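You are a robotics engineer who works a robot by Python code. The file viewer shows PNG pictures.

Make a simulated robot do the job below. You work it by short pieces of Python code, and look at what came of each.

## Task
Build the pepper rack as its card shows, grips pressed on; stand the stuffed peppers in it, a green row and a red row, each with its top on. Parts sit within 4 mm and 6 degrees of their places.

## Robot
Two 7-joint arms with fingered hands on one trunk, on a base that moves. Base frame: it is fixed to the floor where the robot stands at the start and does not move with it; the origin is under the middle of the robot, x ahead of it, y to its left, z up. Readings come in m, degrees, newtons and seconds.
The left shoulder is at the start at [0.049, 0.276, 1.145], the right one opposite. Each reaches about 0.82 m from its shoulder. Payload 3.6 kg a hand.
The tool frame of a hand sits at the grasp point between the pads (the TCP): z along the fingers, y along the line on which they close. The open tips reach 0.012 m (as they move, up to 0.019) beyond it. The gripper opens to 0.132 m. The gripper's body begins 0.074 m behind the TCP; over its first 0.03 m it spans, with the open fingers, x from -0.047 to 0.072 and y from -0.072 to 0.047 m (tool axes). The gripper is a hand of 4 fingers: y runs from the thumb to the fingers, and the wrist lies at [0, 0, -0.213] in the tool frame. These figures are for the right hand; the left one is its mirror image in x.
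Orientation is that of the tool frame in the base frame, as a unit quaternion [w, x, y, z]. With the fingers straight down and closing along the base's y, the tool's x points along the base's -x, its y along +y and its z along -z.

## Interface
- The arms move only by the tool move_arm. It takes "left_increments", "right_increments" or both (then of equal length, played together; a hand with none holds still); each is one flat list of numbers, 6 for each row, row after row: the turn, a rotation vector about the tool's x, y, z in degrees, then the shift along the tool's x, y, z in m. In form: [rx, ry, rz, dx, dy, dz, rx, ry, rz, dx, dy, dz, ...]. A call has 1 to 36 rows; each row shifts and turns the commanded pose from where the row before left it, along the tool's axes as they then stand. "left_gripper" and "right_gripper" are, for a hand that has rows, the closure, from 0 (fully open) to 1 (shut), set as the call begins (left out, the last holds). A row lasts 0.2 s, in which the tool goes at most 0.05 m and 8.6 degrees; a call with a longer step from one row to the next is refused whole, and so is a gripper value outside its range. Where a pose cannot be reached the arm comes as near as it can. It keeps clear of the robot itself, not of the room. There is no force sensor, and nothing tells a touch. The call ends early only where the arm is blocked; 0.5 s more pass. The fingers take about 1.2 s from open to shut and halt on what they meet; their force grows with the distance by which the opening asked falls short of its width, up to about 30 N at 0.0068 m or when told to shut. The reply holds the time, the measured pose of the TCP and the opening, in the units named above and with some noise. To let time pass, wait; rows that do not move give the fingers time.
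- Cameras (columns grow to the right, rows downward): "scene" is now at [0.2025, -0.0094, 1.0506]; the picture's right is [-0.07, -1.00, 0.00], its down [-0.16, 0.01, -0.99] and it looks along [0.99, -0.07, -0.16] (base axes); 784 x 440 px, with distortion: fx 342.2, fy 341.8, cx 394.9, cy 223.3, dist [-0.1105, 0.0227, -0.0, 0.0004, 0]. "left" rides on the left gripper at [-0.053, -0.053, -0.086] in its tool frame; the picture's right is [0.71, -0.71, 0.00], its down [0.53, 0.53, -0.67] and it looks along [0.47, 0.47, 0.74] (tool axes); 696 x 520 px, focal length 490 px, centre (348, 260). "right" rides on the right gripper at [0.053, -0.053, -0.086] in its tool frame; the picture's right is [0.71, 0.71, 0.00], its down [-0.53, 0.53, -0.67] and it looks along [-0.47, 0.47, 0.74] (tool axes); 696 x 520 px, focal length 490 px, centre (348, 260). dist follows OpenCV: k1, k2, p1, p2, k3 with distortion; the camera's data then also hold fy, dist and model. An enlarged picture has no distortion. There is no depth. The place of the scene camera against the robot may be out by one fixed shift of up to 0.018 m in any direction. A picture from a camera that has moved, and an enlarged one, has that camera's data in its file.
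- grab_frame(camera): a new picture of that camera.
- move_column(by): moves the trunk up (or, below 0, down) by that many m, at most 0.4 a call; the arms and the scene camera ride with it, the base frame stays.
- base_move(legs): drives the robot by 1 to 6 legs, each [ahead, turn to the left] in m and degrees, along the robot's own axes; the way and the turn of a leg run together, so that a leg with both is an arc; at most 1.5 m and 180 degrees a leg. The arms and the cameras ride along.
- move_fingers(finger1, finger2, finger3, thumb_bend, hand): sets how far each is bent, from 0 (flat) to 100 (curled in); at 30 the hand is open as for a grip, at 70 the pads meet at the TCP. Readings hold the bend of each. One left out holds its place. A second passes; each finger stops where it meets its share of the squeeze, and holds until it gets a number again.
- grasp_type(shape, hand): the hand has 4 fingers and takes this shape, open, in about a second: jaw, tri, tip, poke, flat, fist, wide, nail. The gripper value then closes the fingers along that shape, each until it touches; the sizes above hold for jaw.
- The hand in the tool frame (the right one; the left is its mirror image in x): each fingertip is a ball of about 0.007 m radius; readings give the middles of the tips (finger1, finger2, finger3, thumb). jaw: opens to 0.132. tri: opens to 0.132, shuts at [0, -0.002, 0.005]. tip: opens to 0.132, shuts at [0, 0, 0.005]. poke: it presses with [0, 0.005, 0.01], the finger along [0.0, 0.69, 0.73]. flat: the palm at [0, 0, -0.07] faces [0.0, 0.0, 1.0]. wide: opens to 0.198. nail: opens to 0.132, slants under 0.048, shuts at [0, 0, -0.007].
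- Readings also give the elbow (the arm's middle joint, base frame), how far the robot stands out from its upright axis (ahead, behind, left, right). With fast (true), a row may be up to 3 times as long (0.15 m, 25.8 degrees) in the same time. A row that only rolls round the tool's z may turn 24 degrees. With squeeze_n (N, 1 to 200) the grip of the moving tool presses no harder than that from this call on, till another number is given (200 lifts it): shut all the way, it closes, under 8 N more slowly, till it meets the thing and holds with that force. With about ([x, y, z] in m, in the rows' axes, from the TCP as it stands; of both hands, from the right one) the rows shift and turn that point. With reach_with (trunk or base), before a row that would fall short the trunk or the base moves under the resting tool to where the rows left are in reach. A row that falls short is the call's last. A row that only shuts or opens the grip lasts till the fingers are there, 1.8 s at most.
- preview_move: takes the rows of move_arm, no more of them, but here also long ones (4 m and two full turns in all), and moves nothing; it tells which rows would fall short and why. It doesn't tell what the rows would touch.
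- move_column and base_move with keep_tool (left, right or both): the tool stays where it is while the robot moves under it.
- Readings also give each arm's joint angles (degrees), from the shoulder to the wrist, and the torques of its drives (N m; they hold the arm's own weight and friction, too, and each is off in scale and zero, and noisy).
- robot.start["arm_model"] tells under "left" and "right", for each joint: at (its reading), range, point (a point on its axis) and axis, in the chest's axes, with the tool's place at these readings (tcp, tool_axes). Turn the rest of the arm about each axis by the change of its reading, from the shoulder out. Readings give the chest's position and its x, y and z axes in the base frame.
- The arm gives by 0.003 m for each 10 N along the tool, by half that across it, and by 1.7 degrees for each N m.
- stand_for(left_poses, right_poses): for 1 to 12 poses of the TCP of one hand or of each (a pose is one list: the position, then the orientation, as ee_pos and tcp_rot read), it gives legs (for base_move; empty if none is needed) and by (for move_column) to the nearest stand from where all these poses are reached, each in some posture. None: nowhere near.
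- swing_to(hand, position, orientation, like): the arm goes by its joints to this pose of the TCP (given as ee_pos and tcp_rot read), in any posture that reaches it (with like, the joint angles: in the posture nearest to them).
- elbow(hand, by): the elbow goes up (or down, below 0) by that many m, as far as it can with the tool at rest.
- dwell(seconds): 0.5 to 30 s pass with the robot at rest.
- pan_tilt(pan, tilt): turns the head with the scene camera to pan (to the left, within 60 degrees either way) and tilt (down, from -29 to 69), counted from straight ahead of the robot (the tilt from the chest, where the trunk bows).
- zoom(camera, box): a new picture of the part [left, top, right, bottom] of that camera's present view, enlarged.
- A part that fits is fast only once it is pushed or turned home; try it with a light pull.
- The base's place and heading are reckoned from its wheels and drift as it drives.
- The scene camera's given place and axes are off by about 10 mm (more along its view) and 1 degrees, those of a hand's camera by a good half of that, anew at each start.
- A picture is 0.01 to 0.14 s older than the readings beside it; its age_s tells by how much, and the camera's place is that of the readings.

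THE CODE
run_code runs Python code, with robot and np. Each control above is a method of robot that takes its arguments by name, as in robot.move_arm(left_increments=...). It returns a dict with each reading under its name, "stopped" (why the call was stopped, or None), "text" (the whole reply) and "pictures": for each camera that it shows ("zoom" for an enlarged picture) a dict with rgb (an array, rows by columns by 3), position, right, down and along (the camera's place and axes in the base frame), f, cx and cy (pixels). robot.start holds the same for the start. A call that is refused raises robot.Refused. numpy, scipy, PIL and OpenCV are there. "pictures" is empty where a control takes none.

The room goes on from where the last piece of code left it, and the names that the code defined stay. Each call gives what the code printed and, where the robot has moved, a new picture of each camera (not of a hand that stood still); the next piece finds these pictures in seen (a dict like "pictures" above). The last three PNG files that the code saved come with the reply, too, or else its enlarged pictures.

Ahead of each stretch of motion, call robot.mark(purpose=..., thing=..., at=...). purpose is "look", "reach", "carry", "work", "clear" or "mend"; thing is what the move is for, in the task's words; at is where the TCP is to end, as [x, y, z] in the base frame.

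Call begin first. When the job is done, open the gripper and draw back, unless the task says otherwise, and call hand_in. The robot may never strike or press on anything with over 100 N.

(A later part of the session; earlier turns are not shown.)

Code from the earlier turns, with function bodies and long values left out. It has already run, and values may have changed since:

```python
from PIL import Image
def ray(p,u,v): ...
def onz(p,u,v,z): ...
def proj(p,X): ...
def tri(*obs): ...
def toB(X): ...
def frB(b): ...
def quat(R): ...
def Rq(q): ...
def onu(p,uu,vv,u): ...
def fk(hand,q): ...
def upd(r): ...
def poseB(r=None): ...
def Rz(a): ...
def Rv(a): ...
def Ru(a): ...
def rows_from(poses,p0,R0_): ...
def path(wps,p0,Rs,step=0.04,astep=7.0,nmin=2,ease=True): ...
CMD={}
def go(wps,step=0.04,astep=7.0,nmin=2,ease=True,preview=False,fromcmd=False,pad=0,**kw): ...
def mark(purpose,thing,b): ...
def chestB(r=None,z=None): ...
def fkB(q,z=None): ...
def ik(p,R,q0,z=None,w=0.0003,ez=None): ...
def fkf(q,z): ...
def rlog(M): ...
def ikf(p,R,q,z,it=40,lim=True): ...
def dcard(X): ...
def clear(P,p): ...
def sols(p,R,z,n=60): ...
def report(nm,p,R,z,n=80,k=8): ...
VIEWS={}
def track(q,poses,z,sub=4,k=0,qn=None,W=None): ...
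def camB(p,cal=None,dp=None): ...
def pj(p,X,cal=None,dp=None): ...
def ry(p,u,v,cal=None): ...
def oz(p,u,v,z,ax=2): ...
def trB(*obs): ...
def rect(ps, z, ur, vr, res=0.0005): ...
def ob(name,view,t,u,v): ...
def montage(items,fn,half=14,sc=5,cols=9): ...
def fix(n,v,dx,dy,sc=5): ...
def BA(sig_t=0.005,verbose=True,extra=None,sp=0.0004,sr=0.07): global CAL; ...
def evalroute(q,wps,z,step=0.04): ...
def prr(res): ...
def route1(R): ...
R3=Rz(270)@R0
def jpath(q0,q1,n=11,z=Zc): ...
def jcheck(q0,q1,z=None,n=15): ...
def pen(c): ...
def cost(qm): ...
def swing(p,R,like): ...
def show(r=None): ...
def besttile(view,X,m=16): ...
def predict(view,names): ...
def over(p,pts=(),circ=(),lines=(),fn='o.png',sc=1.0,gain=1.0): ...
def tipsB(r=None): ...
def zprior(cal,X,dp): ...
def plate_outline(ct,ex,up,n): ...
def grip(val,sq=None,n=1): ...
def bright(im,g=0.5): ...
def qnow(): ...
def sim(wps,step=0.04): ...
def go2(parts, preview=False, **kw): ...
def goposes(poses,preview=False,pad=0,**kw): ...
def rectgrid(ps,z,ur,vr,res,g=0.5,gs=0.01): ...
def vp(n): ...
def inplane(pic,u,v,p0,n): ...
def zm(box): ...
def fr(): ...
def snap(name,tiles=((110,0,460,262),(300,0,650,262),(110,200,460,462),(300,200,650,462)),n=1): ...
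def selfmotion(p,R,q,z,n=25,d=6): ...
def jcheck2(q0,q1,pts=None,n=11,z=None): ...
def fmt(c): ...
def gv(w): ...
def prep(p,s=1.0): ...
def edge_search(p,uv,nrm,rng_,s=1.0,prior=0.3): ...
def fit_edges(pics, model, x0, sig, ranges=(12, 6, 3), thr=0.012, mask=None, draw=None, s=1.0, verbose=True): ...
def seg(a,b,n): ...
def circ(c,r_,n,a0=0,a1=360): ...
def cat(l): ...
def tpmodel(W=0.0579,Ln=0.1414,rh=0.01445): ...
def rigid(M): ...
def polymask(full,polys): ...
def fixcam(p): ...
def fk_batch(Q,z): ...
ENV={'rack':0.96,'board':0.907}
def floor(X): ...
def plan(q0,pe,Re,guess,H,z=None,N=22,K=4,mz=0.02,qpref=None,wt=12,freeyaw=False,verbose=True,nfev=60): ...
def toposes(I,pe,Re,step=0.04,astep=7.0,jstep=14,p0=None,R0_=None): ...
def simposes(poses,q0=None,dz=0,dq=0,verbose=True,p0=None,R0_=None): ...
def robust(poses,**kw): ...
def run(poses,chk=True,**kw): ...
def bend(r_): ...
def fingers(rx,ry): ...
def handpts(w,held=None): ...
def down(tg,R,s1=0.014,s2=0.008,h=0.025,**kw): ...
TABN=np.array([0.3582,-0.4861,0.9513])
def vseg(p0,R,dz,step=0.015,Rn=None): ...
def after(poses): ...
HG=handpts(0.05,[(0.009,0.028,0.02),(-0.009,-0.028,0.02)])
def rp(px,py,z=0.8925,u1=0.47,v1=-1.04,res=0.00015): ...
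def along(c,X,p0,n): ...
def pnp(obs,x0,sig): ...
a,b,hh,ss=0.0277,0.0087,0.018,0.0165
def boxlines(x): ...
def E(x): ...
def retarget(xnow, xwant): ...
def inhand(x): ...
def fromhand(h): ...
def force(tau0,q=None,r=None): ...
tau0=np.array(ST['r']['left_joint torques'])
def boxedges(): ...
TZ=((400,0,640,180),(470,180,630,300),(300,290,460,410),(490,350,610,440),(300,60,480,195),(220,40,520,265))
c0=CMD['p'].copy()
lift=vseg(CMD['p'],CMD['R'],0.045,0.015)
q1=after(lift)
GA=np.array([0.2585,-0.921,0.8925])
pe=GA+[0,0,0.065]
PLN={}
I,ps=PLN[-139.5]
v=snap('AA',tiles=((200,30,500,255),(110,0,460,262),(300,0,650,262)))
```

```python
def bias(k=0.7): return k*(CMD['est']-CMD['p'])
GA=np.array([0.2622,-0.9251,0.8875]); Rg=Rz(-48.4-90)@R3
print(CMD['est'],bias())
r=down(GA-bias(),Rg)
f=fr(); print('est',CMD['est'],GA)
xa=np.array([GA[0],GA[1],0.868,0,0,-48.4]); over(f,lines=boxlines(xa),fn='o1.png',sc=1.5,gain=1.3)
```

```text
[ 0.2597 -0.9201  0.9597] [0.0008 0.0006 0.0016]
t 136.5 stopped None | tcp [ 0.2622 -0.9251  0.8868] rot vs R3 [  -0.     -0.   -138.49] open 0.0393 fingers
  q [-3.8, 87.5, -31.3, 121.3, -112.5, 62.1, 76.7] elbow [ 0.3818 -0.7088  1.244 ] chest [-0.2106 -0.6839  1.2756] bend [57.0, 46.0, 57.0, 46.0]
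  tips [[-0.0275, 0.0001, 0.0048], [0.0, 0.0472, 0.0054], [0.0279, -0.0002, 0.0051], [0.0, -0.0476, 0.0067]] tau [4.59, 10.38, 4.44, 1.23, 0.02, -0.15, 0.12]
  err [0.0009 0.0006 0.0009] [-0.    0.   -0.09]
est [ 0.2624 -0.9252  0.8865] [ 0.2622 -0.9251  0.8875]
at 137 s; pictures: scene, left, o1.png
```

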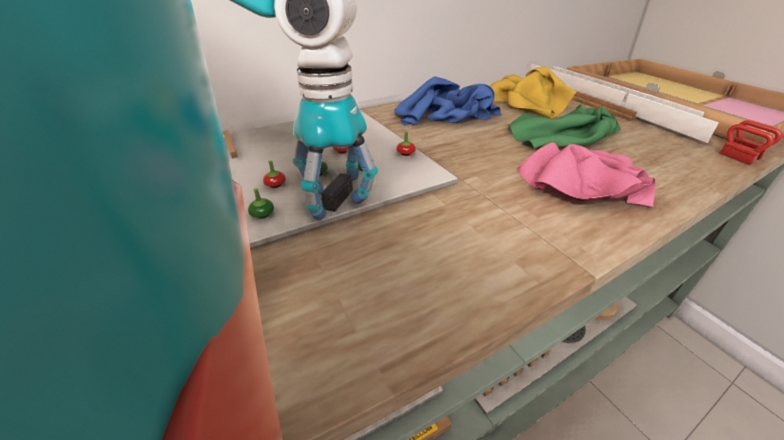

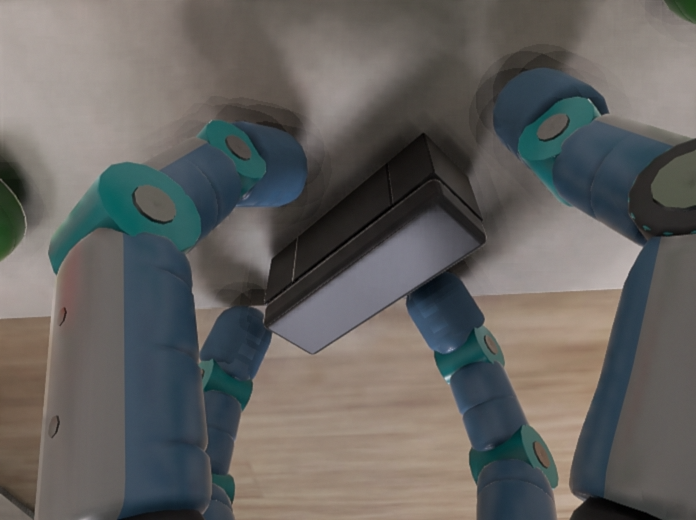

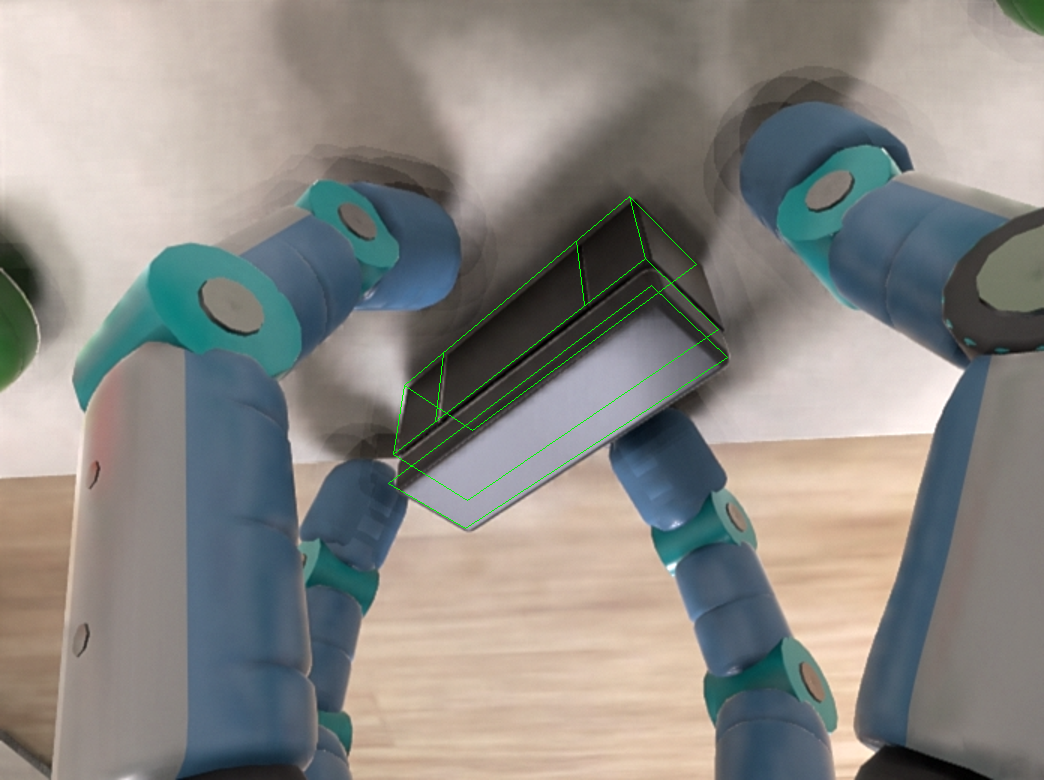

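```python
r=fingers(0.011,0.030)
T=np.array(r['left_fingertips'])
Zc=chestB()[0][2]
lift=vseg(CMD['p'],CMD['R'],0.05,0.015); q1=after(lift); pe=TABN+[0,0,0.05]; Re=Rz(-86.7)@R3
I=plan(q1,pe,Re,[[-30,125,-60,105,20,40,-20],[-25,118,-110,117,80,42,-95]],HG,K=4,N=22); ps=lift+toposes(I,pe,Re,p0=lift[-1][0],R0_=lift[-1][1])
ps=ps+vseg(ps[-1][0],Re,-0.02,0.01); ok=robust(ps); print(ok)
if ok and abs(T[0,0]+T[2,0])<0.003 and abs(T[1,1]-T[3,1]-0.065)<0.004:
    mark('carry','second grip',TABN+[0,0,0.002])
    r=run(ps)
    v=snap('AB',tiles=((220,40,520,265),(220,130,520,355)))
```

```text
t 137.7 stopped None | tcp [ 0.2619 -0.9249  0.8862] rot vs R3 [  -0.     -0.   -138.49] open 0.0191 fingers
  q [-3.7, 87.4, -31.4, 121.4, -112.6, 62.2, 76.9] elbow [ 0.3812 -0.7058  1.2439] chest [-0.2105 -0.6839  1.2756] bend [66.0, 54.0, 65.0, 55.0]
  tips [[-0.0127, 0.0001, 0.0056], [-0.0001, 0.032, 0.0054], [0.0135, 0.0, 0.0055], [-0.0001, -0.0308, 0.0052]] tau [4.74, 9.75, 4.41, 0.69, -0.03, -0.11, 0.08]
plan end [   0.  125. -133.  118.   69.   37.  -90.] {'hor': 0.152, 'zc': 0.009, 'card': 0.087, 'hcard': 0.211, 'wall': 0.101, 'shelf': 0.039, 'mar': 13.764, 'tilt': 23.829, 'sv': 0.064, 'len': 0.485, 'err': 0.0, 'cost': 21.502}
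  sim n 32 [   1.  121. -133.  117.   74.   37.  -93.] mar 14 dq 14 err 0.0001 clr [0.075 0.09  0.04 ]
  sim n 32 [  -7.  119. -126.  117.   77.   39.  -95.] mar 18 dq 14 err 0.0001 clr [0.075 0.09  0.042]
  sim n 32 [  10.  124. -141.  117.   69.   34.  -91.] mar 6 dq 14 err 0.0001 clr [0.075 0.09  0.038]
True
t 144.6 stopped None | tcp [ 0.3603 -0.4852  0.9835] rot vs R3 [ -0.2    0.3  -86.41] open 0.019 fingers
  q [-9.6, 120.6, -125.0, 116.9, 73.5, 40.2, -91.6] elbow [ 0.3517 -0.6779  1.4139] chest [-0.211  -0.6842  1.2709] bend [66.0, 54.0, 66.0, 56.0]
  tips [[-0.0127, 0.0001, 0.0056], [-0.0001, 0.032, 0.0054], [0.0131, 0.0004, 0.0058], [-0.0003, -0.0304, 0.0068]] tau [-2.54, 10.39, -3.72, -1.79, 0.0, -0.05, 0.11]
  err [0.0021 0.0009 0.0022] [0.05 0.32 0.29]
at 145 s; pictures: scene, left, 308_zoom.png, 309_zoom.png
```

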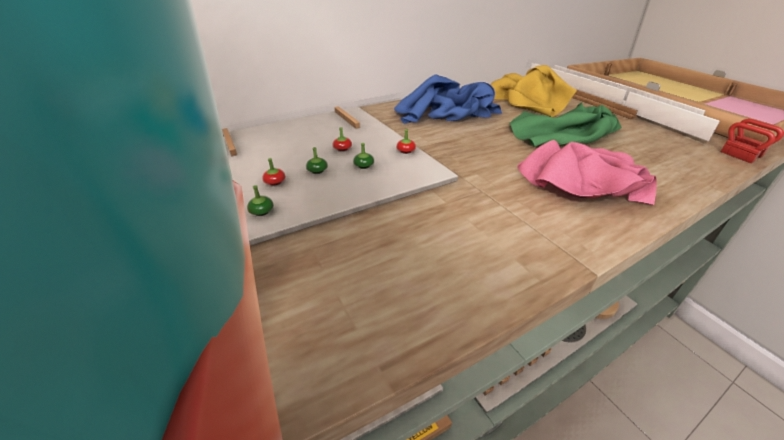

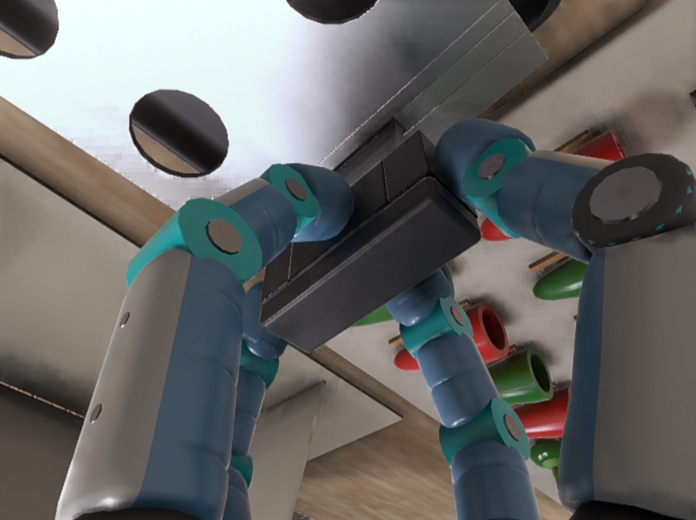

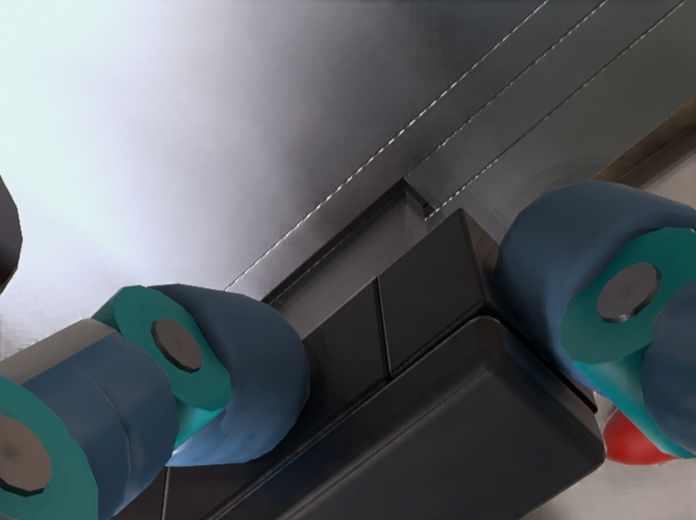

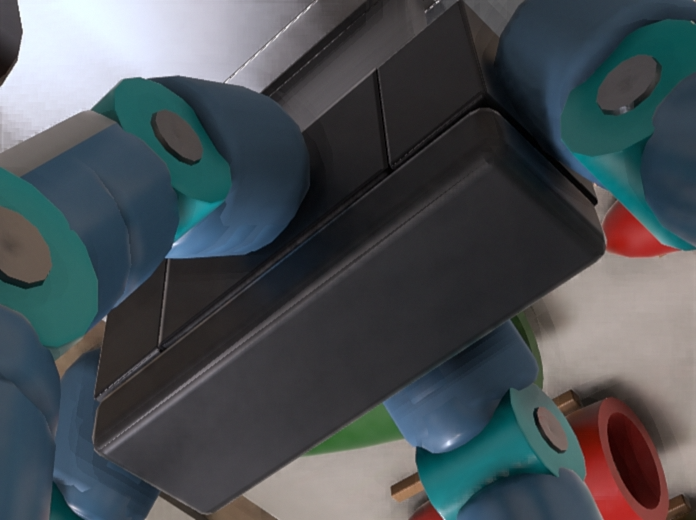

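```python
W_=VIEWS['AB']['tiles']
obs=[(W_[0],(460,208),(a,b,0)),(W_[0],(377,279),(ss,b,0)),(W_[0],(390,377),(ss,b,hh)),(W_[0],(486,306),(a,b,hh)),(W_[1],(95,397),(-a,b,hh)),(W_[1],(160,348),(-ss,b,hh)),(W_[1],(597,203),(a,-b,hh))]
xg=pnp(obs,np.array([0.3595,-0.485,0.9635,0,0,3.3]),np.array([.002,.002,.003,5,5,5]))
over(W_[1],lines=boxlines(xg),fn='o1.png',sc=1.5,gain=1.8)
Image.fromarray(rectgrid(vp('AB'),0.9345,(0.32,0.42),(-0.51,-0.455),0.00012,0.6)).save('o2.png'); print(CMD['est'],camB(W_[0])[0])
```

```text
pose [ 0.3597 -0.4854  0.9649  0.8861  0.6323  3.1368] sd [0.0002 0.0002 0.0003 0.5077 0.3596 0.28  ] res [-0.3  0.3  0.2 -2.   1.3  0.3 -0.7 -1.2 -0.   1.1  0.7 -0.6 -1.   2. ]
[ 0.3605 -0.4855  0.9836] [ 0.4105 -0.4229  1.07  ]
at 145 s; pictures: o1.png, o2.png
```

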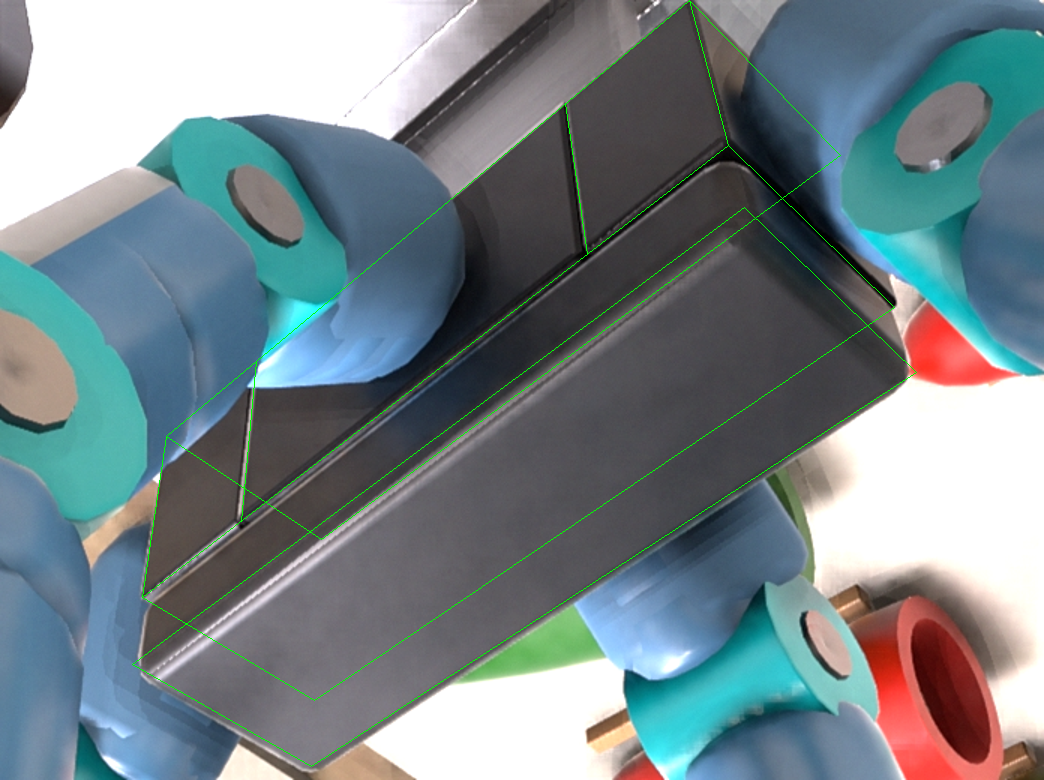

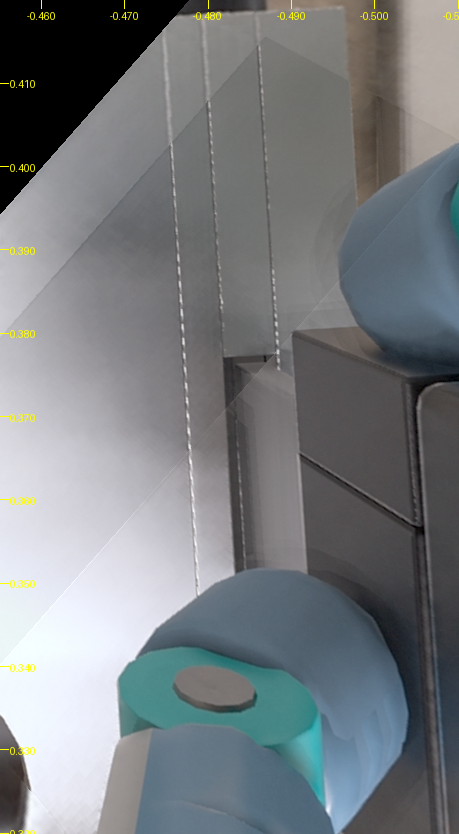

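```python
HG_=inhand(xg)
tg,Rn=retarget(xg,np.array([0.3596,-0.487,0.9538,0,0,3.4])); tg=tg-bias(0.8)
r=go2([([(tg,Rn)],0.004,2)])
v=snap('AC',tiles=((220,40,520,265),))
xg2=fromhand(HG_); print(xg2)
over(v['tiles'][0],lines=boxlines(xg2),fn='o2.png',sc=1.5,gain=1.5)
Image.fromarray(rectgrid(vp('AC'),0.9345,(0.32,0.42),(-0.51,-0.455),0.00012,0.6)).save('o1.png')
```

```text
t 145.5 stopped None | tcp [ 0.3596 -0.4877  0.9715] rot vs R3 [ -0.37  -1.21 -86.66] open 0.019 fingers
  q [-8.7, 118.3, -126.0, 116.8, 77.8, 41.4, -95.4] elbow [ 0.3558 -0.6766  1.4013] chest [-0.211  -0.684   1.2709] bend [66.0, 54.0, 66.0, 56.0]
  tips [[-0.0127, 0.0001, 0.0056], [-0.0001, 0.032, 0.0054], [0.0131, 0.0004, 0.0058], [-0.0003, -0.0304, 0.0068]] tau [-2.5, 10.99, -3.68, -1.5, 0.18, -0.08, 0.01]
  err [ 0.0012 -0.0004  0.0008] [-0.15  0.11 -0.24]
[ 0.3582 -0.4882  0.9521 -0.2113 -0.2046  2.8802]
at 146 s; pictures: scene, left, o2.png, o1.png
```

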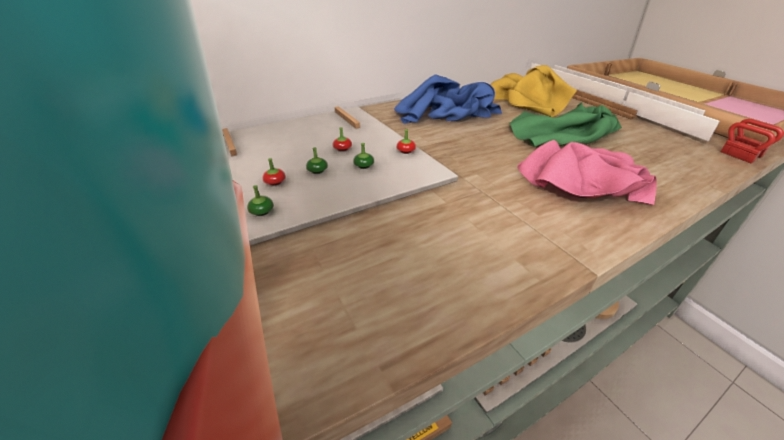

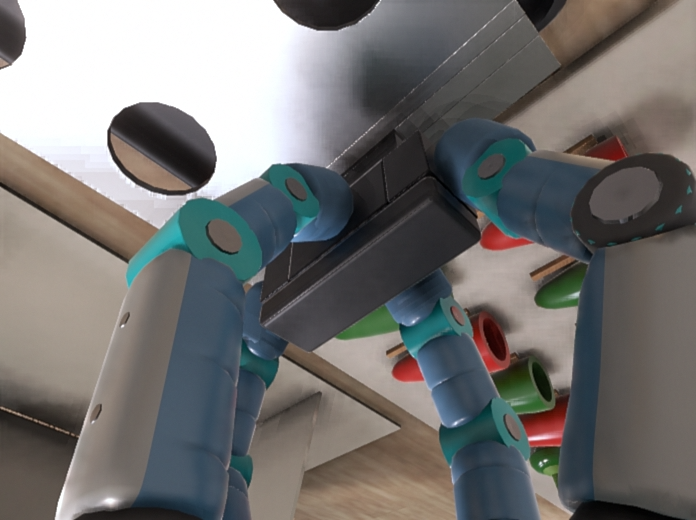

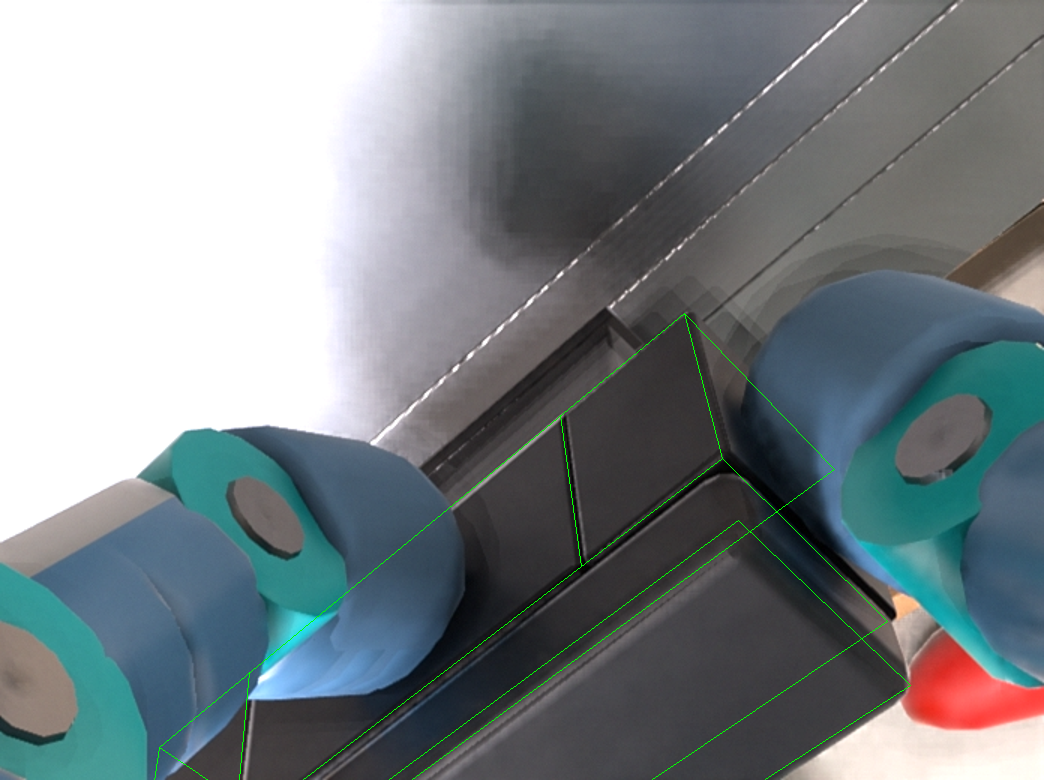

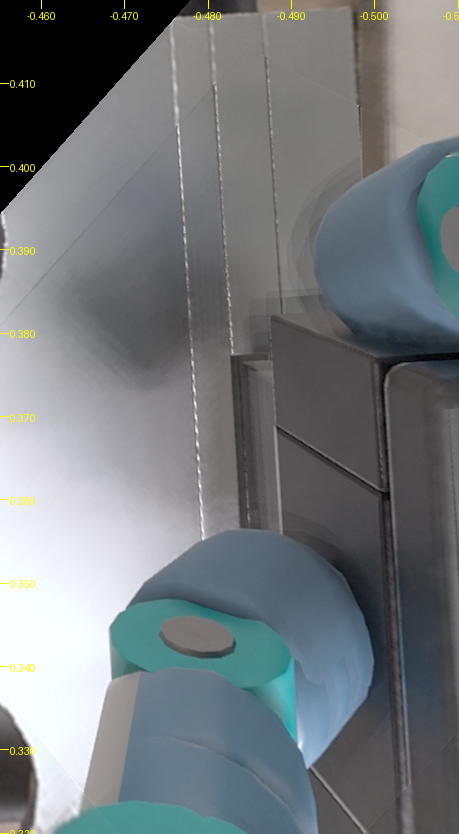

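```python
Rn=Rz(0.3)@CMD['R']; t1=CMD['p']+[0.0012,0,0]; t2=t1+[0,0,-0.008]
mark('work','second grip',t1+[0,0,-0.02])
r=go2([([(t1,Rn)],0.002,2),([(t2,Rn)],0.002,2)]); tau0=np.array(r['left_joint torques'])
v=snap('AD',tiles=((220,40,520,265),)); xg2=fromhand(HG_); print(xg2)
over(v['tiles'][0],lines=boxlines(xg2),fn='o1.png',sc=1.0,gain=1.5)
if CMD['est'][2]-CMD['p'][2]<0.002:
    r=go2([([(CMD['p']+[0,-0.0005,-0.019],CMD['R'])],0.0025,2)]); print('force by hand',force(tau0))
    v=snap('AE',tiles=((220,40,520,265),(220,130,520,355))); xg2=fromhand(HG_); print(xg2)
    over(v['tiles'][0],lines=boxlines(xg2),fn='o2.png',sc=1.5,gain=1.5)
```

```text
t 147.0 stopped None | tcp [ 0.3591 -0.4878  0.9644] rot vs R3 [ -0.39  -1.34 -85.99] open 0.019 fingers
  q [-8.3, 116.9, -125.8, 116.1, 79.3, 41.2, -95.7] elbow [ 0.359  -0.6762  1.3955] chest [-0.211  -0.6841  1.2709] bend [66.0, 54.0, 66.0, 56.0]
  tips [[-0.0127, 0.0001, 0.0056], [-0.0001, 0.032, 0.0054], [0.0131, 0.0004, 0.0058], [-0.0003, -0.0304, 0.0068]] tau [-2.79, 10.76, -3.36, -1.37, 0.19, -0.15, 0.03]
  err [-0.0004 -0.0004  0.0017] [-0.25  0.05  0.13]
[ 0.359  -0.4882  0.9451 -0.3113 -0.2598  3.5486]
t 148.8 stopped None | tcp [ 0.3594 -0.4872  0.951 ] rot vs R3 [  0.05  -1.04 -85.84] open 0.0188 fingers
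  q [-7.9, 114.4, -125.7, 115.0, 82.1, 40.9, -97.1] elbow [ 0.3633 -0.6725  1.3825] chest [-0.2132 -0.6832  1.2714] bend [66.0, 54.0, 66.0, 55.0]
  tips [[-0.0136, 0.0003, 0.0049], [-0.0006, 0.0329, 0.0045], [0.0121, -0.0003, 0.0048], [0.0003, -0.0306, 0.005]] tau [0.5, 6.78, -0.31, -0.21, 0.17, -0.33, 0.02]
  err [-0.0001  0.0006  0.0073] [ 0.23 -0.03  0.29]
force by hand [ -0.2  -0.6 -14.2]
[ 0.3594 -0.4866  0.9322  0.1621 -0.3659  3.7072]
at 149 s; pictures: scene, left, o1.png, o2.png
```

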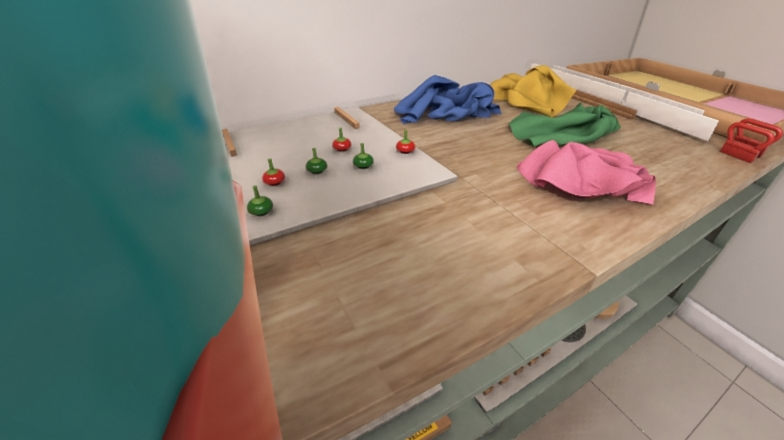

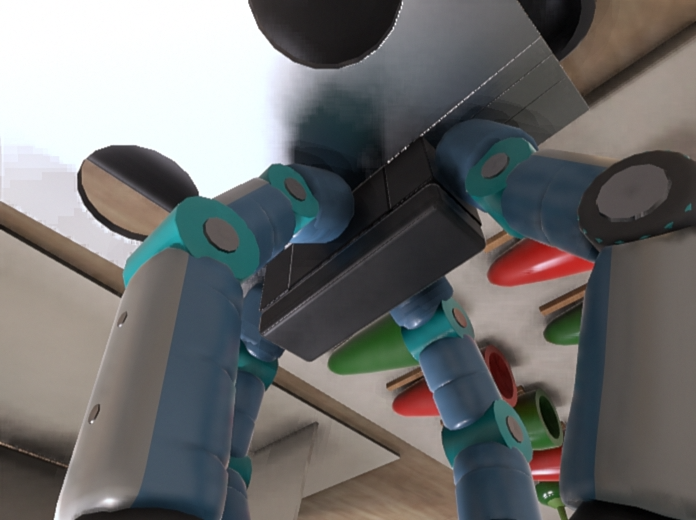

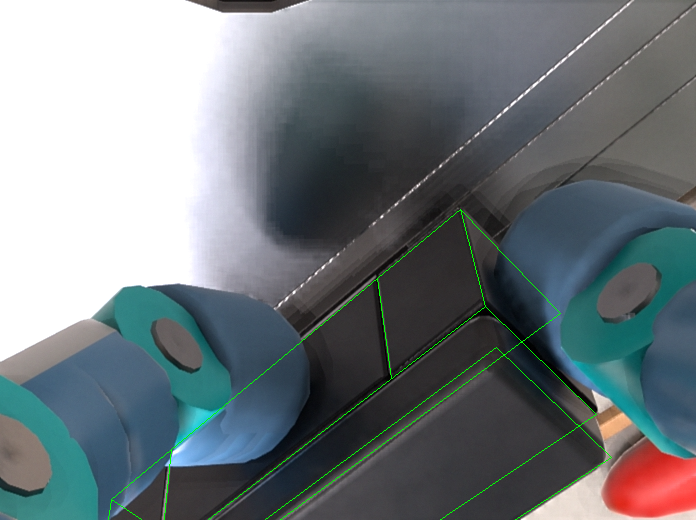

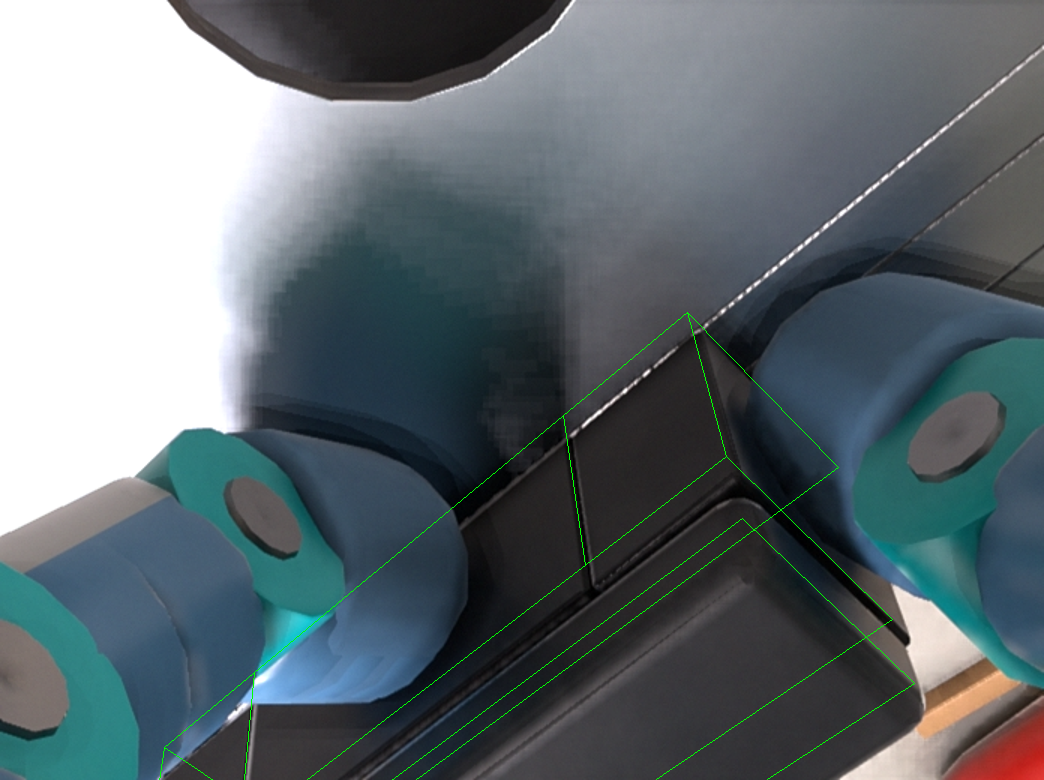

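```python
r=go2([([(np.r_[CMD['p'][:2],0.958],CMD['R'])],0.003,2)]); print('force by hand',force(tau0))
v=snap('AF',tiles=((220,40,520,265),))
Image.fromarray(bright(np.hstack([VIEWS['AE']['full']['rgb'],v['full']['rgb']]),0.7)).save('o1.png')
Image.fromarray(bright(np.hstack([VIEWS['AE']['tiles'][0]['rgb'],v['tiles'][0]['rgb']]),0.7)).save('o2.png')
```

```text
t 150.2 stopped None | tcp [ 0.3605 -0.4878  0.9587] rot vs R3 [ -0.24  -1.24 -85.99] open 0.0193 fingers
  q [-8.3, 115.9, -125.4, 115.6, 80.4, 41.1, -96.1] elbow [ 0.3604 -0.6741  1.3875] chest [-0.211  -0.6829  1.2714] bend [65.0, 54.0, 65.0, 56.0]
  tips [[-0.0124, 0.0002, 0.0064], [-0.0008, 0.0331, 0.0056], [0.0138, 0.0004, 0.0069], [-0.0005, -0.0319, 0.0052]] tau [-4.36, 12.75, -4.18, -1.51, 0.04, -0.05, 0.04]
  err [0.001  0.0001 0.0007] [-0.09  0.02  0.13]
force by hand [-0.6 -0.5  7.3]
at 150 s; pictures: scene, left, o1.png, o2.png
```

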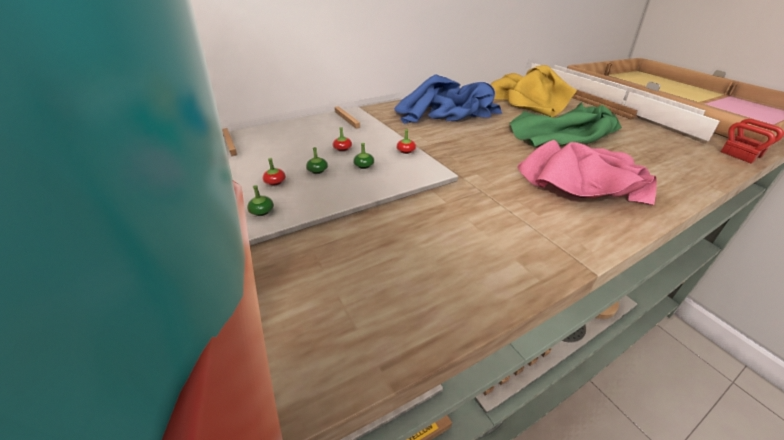

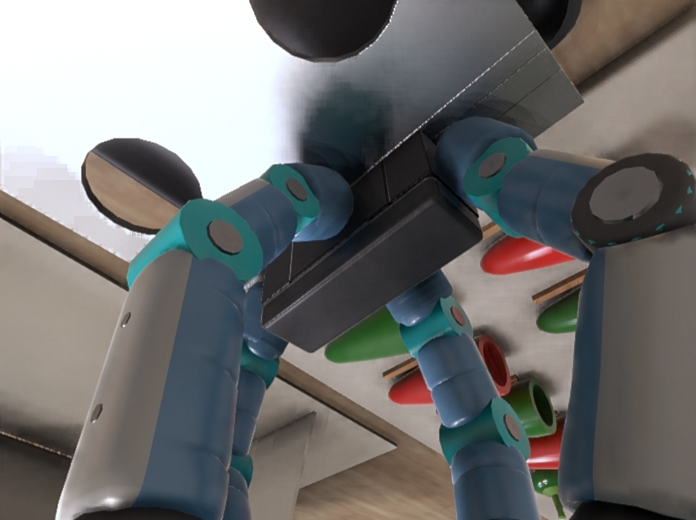

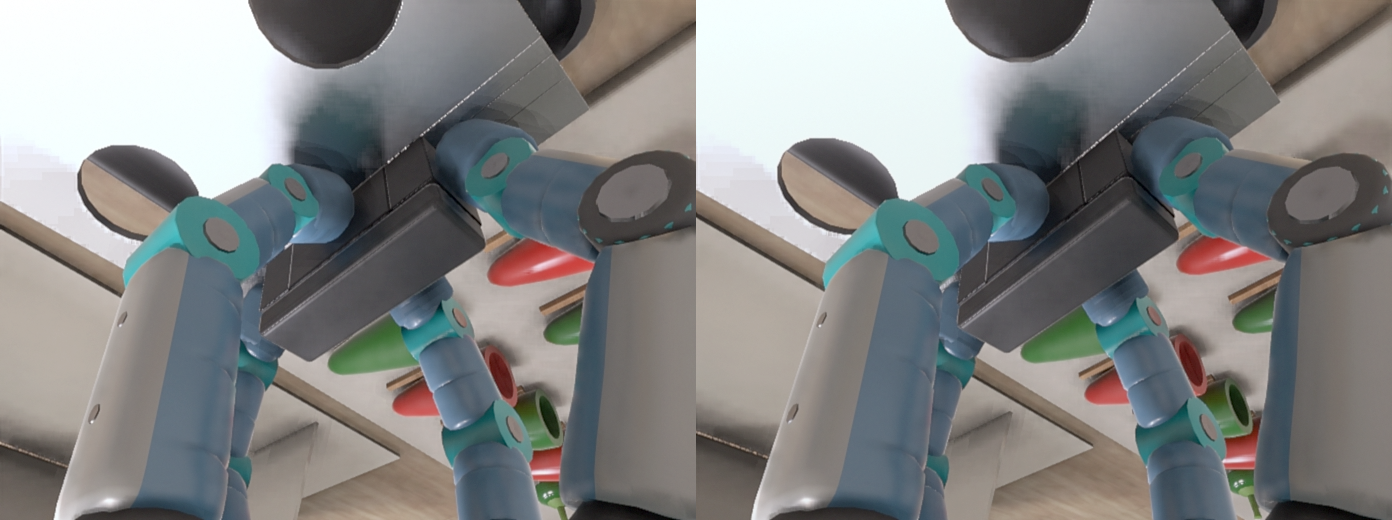

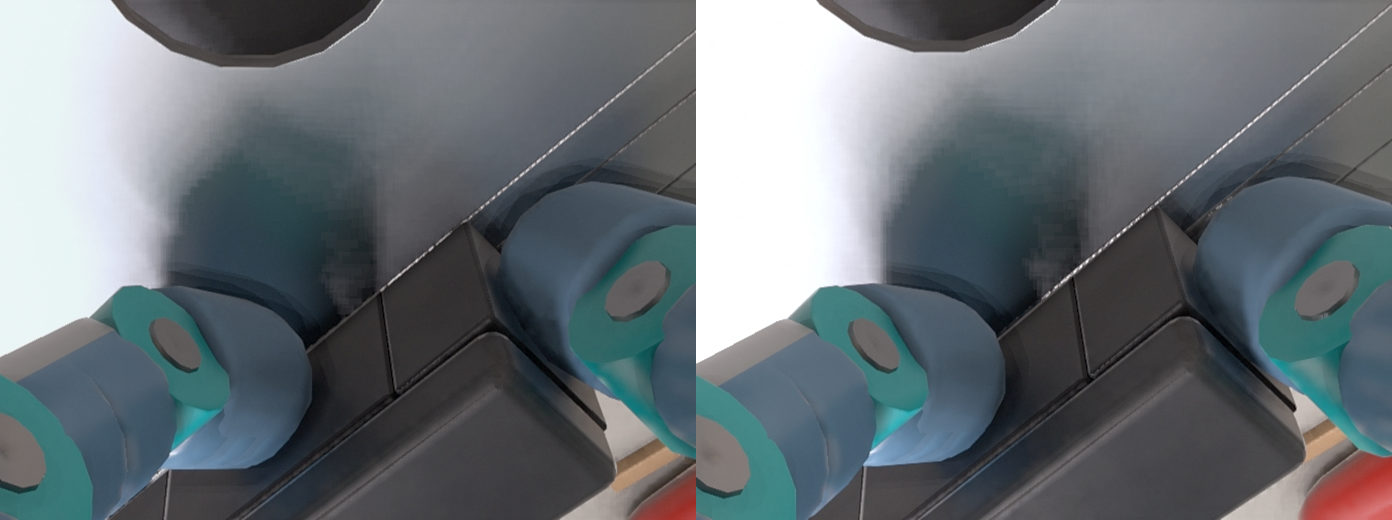

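```python
r=go2([([(np.r_[CMD['p'][:2],0.9495],CMD['R'])],0.003,2)]); print('force by hand',force(tau0))
c0=CMD['p'].copy(); mark('clear','second grip',c0+[0,0,0.05])
r=upd(robot.move_fingers(finger1=bend(0.028),finger3=bend(0.028),finger2=bend(0.046),thumb_bend=bend(0.046),hand='left')); show()
f=fr(); pT,RTn=CMD['est'],poseB()[1]
def tool_ray(u,v):
    c,d=ry(f,u,v); return (c-pT)@RTn,d@RTn
def pin(uv1,uv3):
    c,d1=tool_ray(*uv1); c,d3=tool_ray(*uv3); M=np.diag([-1,1,1.])
    A=np.zeros((3,3));b_=np.zeros(3)
    for o,d in ((M@c,M@d1),(c,d3)):
        Mm=np.eye(3)-np.outer(d,d);A+=Mm;b_+=Mm@o
    return np.linalg.solve(A,b_)
for nm,(m1,m3,d1,d3) in {0.073:((70,181),(572,487),(76,43),(553,403)),0.0618:((51,177),(570,487),(104,62),(545,398)),0.0565:((58,180),(565,487),(123,75),(538,388)),0.028:((153,202),(541,455),(238,147),(490,346)),0.0145:((207,227),(519,433),(285,180),(462,322))}.items():
    print(nm,'middle',pin(m1,m3),'distal',pin(d1,d3))
ims=[rectgrid(vp(n),0.8855,(0.335,0.435),(-0.70,-0.59),0.00018,0.8) for n in 'BM']
Image.fromarray(np.hstack(ims)).save('o1.png')
```

```text
t 151.0 stopped None | tcp [ 0.36   -0.4866  0.952 ] rot vs R3 [ -0.15  -1.38 -85.99] open 0.0193 fingers
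  q [-8.2, 114.9, -125.4, 115.2, 81.6, 41.1, -96.9] elbow [ 0.3641 -0.6759  1.3842] chest [-0.2113 -0.6846  1.2712] bend [66.0, 54.0, 65.0, 56.0]
  tips [[-0.0124, 0.0002, 0.0064], [-0.0008, 0.0331, 0.0056], [0.0138, 0.0004, 0.0069], [-0.0005, -0.0319, 0.0052]] tau [-2.79, 9.76, -2.94, -0.54, -0.16, -0.17, 0.06]
  err [0.0005 0.0012 0.0025] [-0.11 -0.14  0.13]
force by hand [-1.9 -0.3 -1.1]
t 152.2 stopped None | tcp [ 0.3598 -0.4869  0.95  ] rot vs R3 [ -0.25  -1.24 -86.15] open 0.0408 fingers
  q [-8.1, 114.7, -125.3, 115.2, 81.8, 41.0, -97.0] elbow [ 0.3631 -0.6721  1.385 ] chest [-0.2111 -0.6843  1.2711] bend [56.0, 45.0, 57.0, 46.0]
  tips [[-0.0293, 0.0002, 0.006], [0.0004, 0.0461, 0.0051], [0.0279, -0.0001, 0.0057], [0.0002, -0.0471, 0.0048]] tau [-2.7, 10.84, -3.4, -1.15, 0.11, -0.12, 0.06]
0.073 middle [ 0.0594 -0.0092 -0.0385] distal [ 0.0694 -0.0082 -0.0117]
0.0618 middle [ 0.0612 -0.0079 -0.0378] distal [ 0.0652 -0.0082 -0.0118]
0.0565 middle [ 0.0605 -0.0073 -0.0375] distal [ 0.0623 -0.008  -0.0102]
0.028 middle [ 0.0502 -0.0084 -0.0333] distal [ 0.0411 -0.0077 -0.0064]
0.0145 middle [ 0.0421 -0.0082 -0.031 ] distal [ 0.0298 -0.0073 -0.0046]
at 152 s; pictures: scene, left, o1.png
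```

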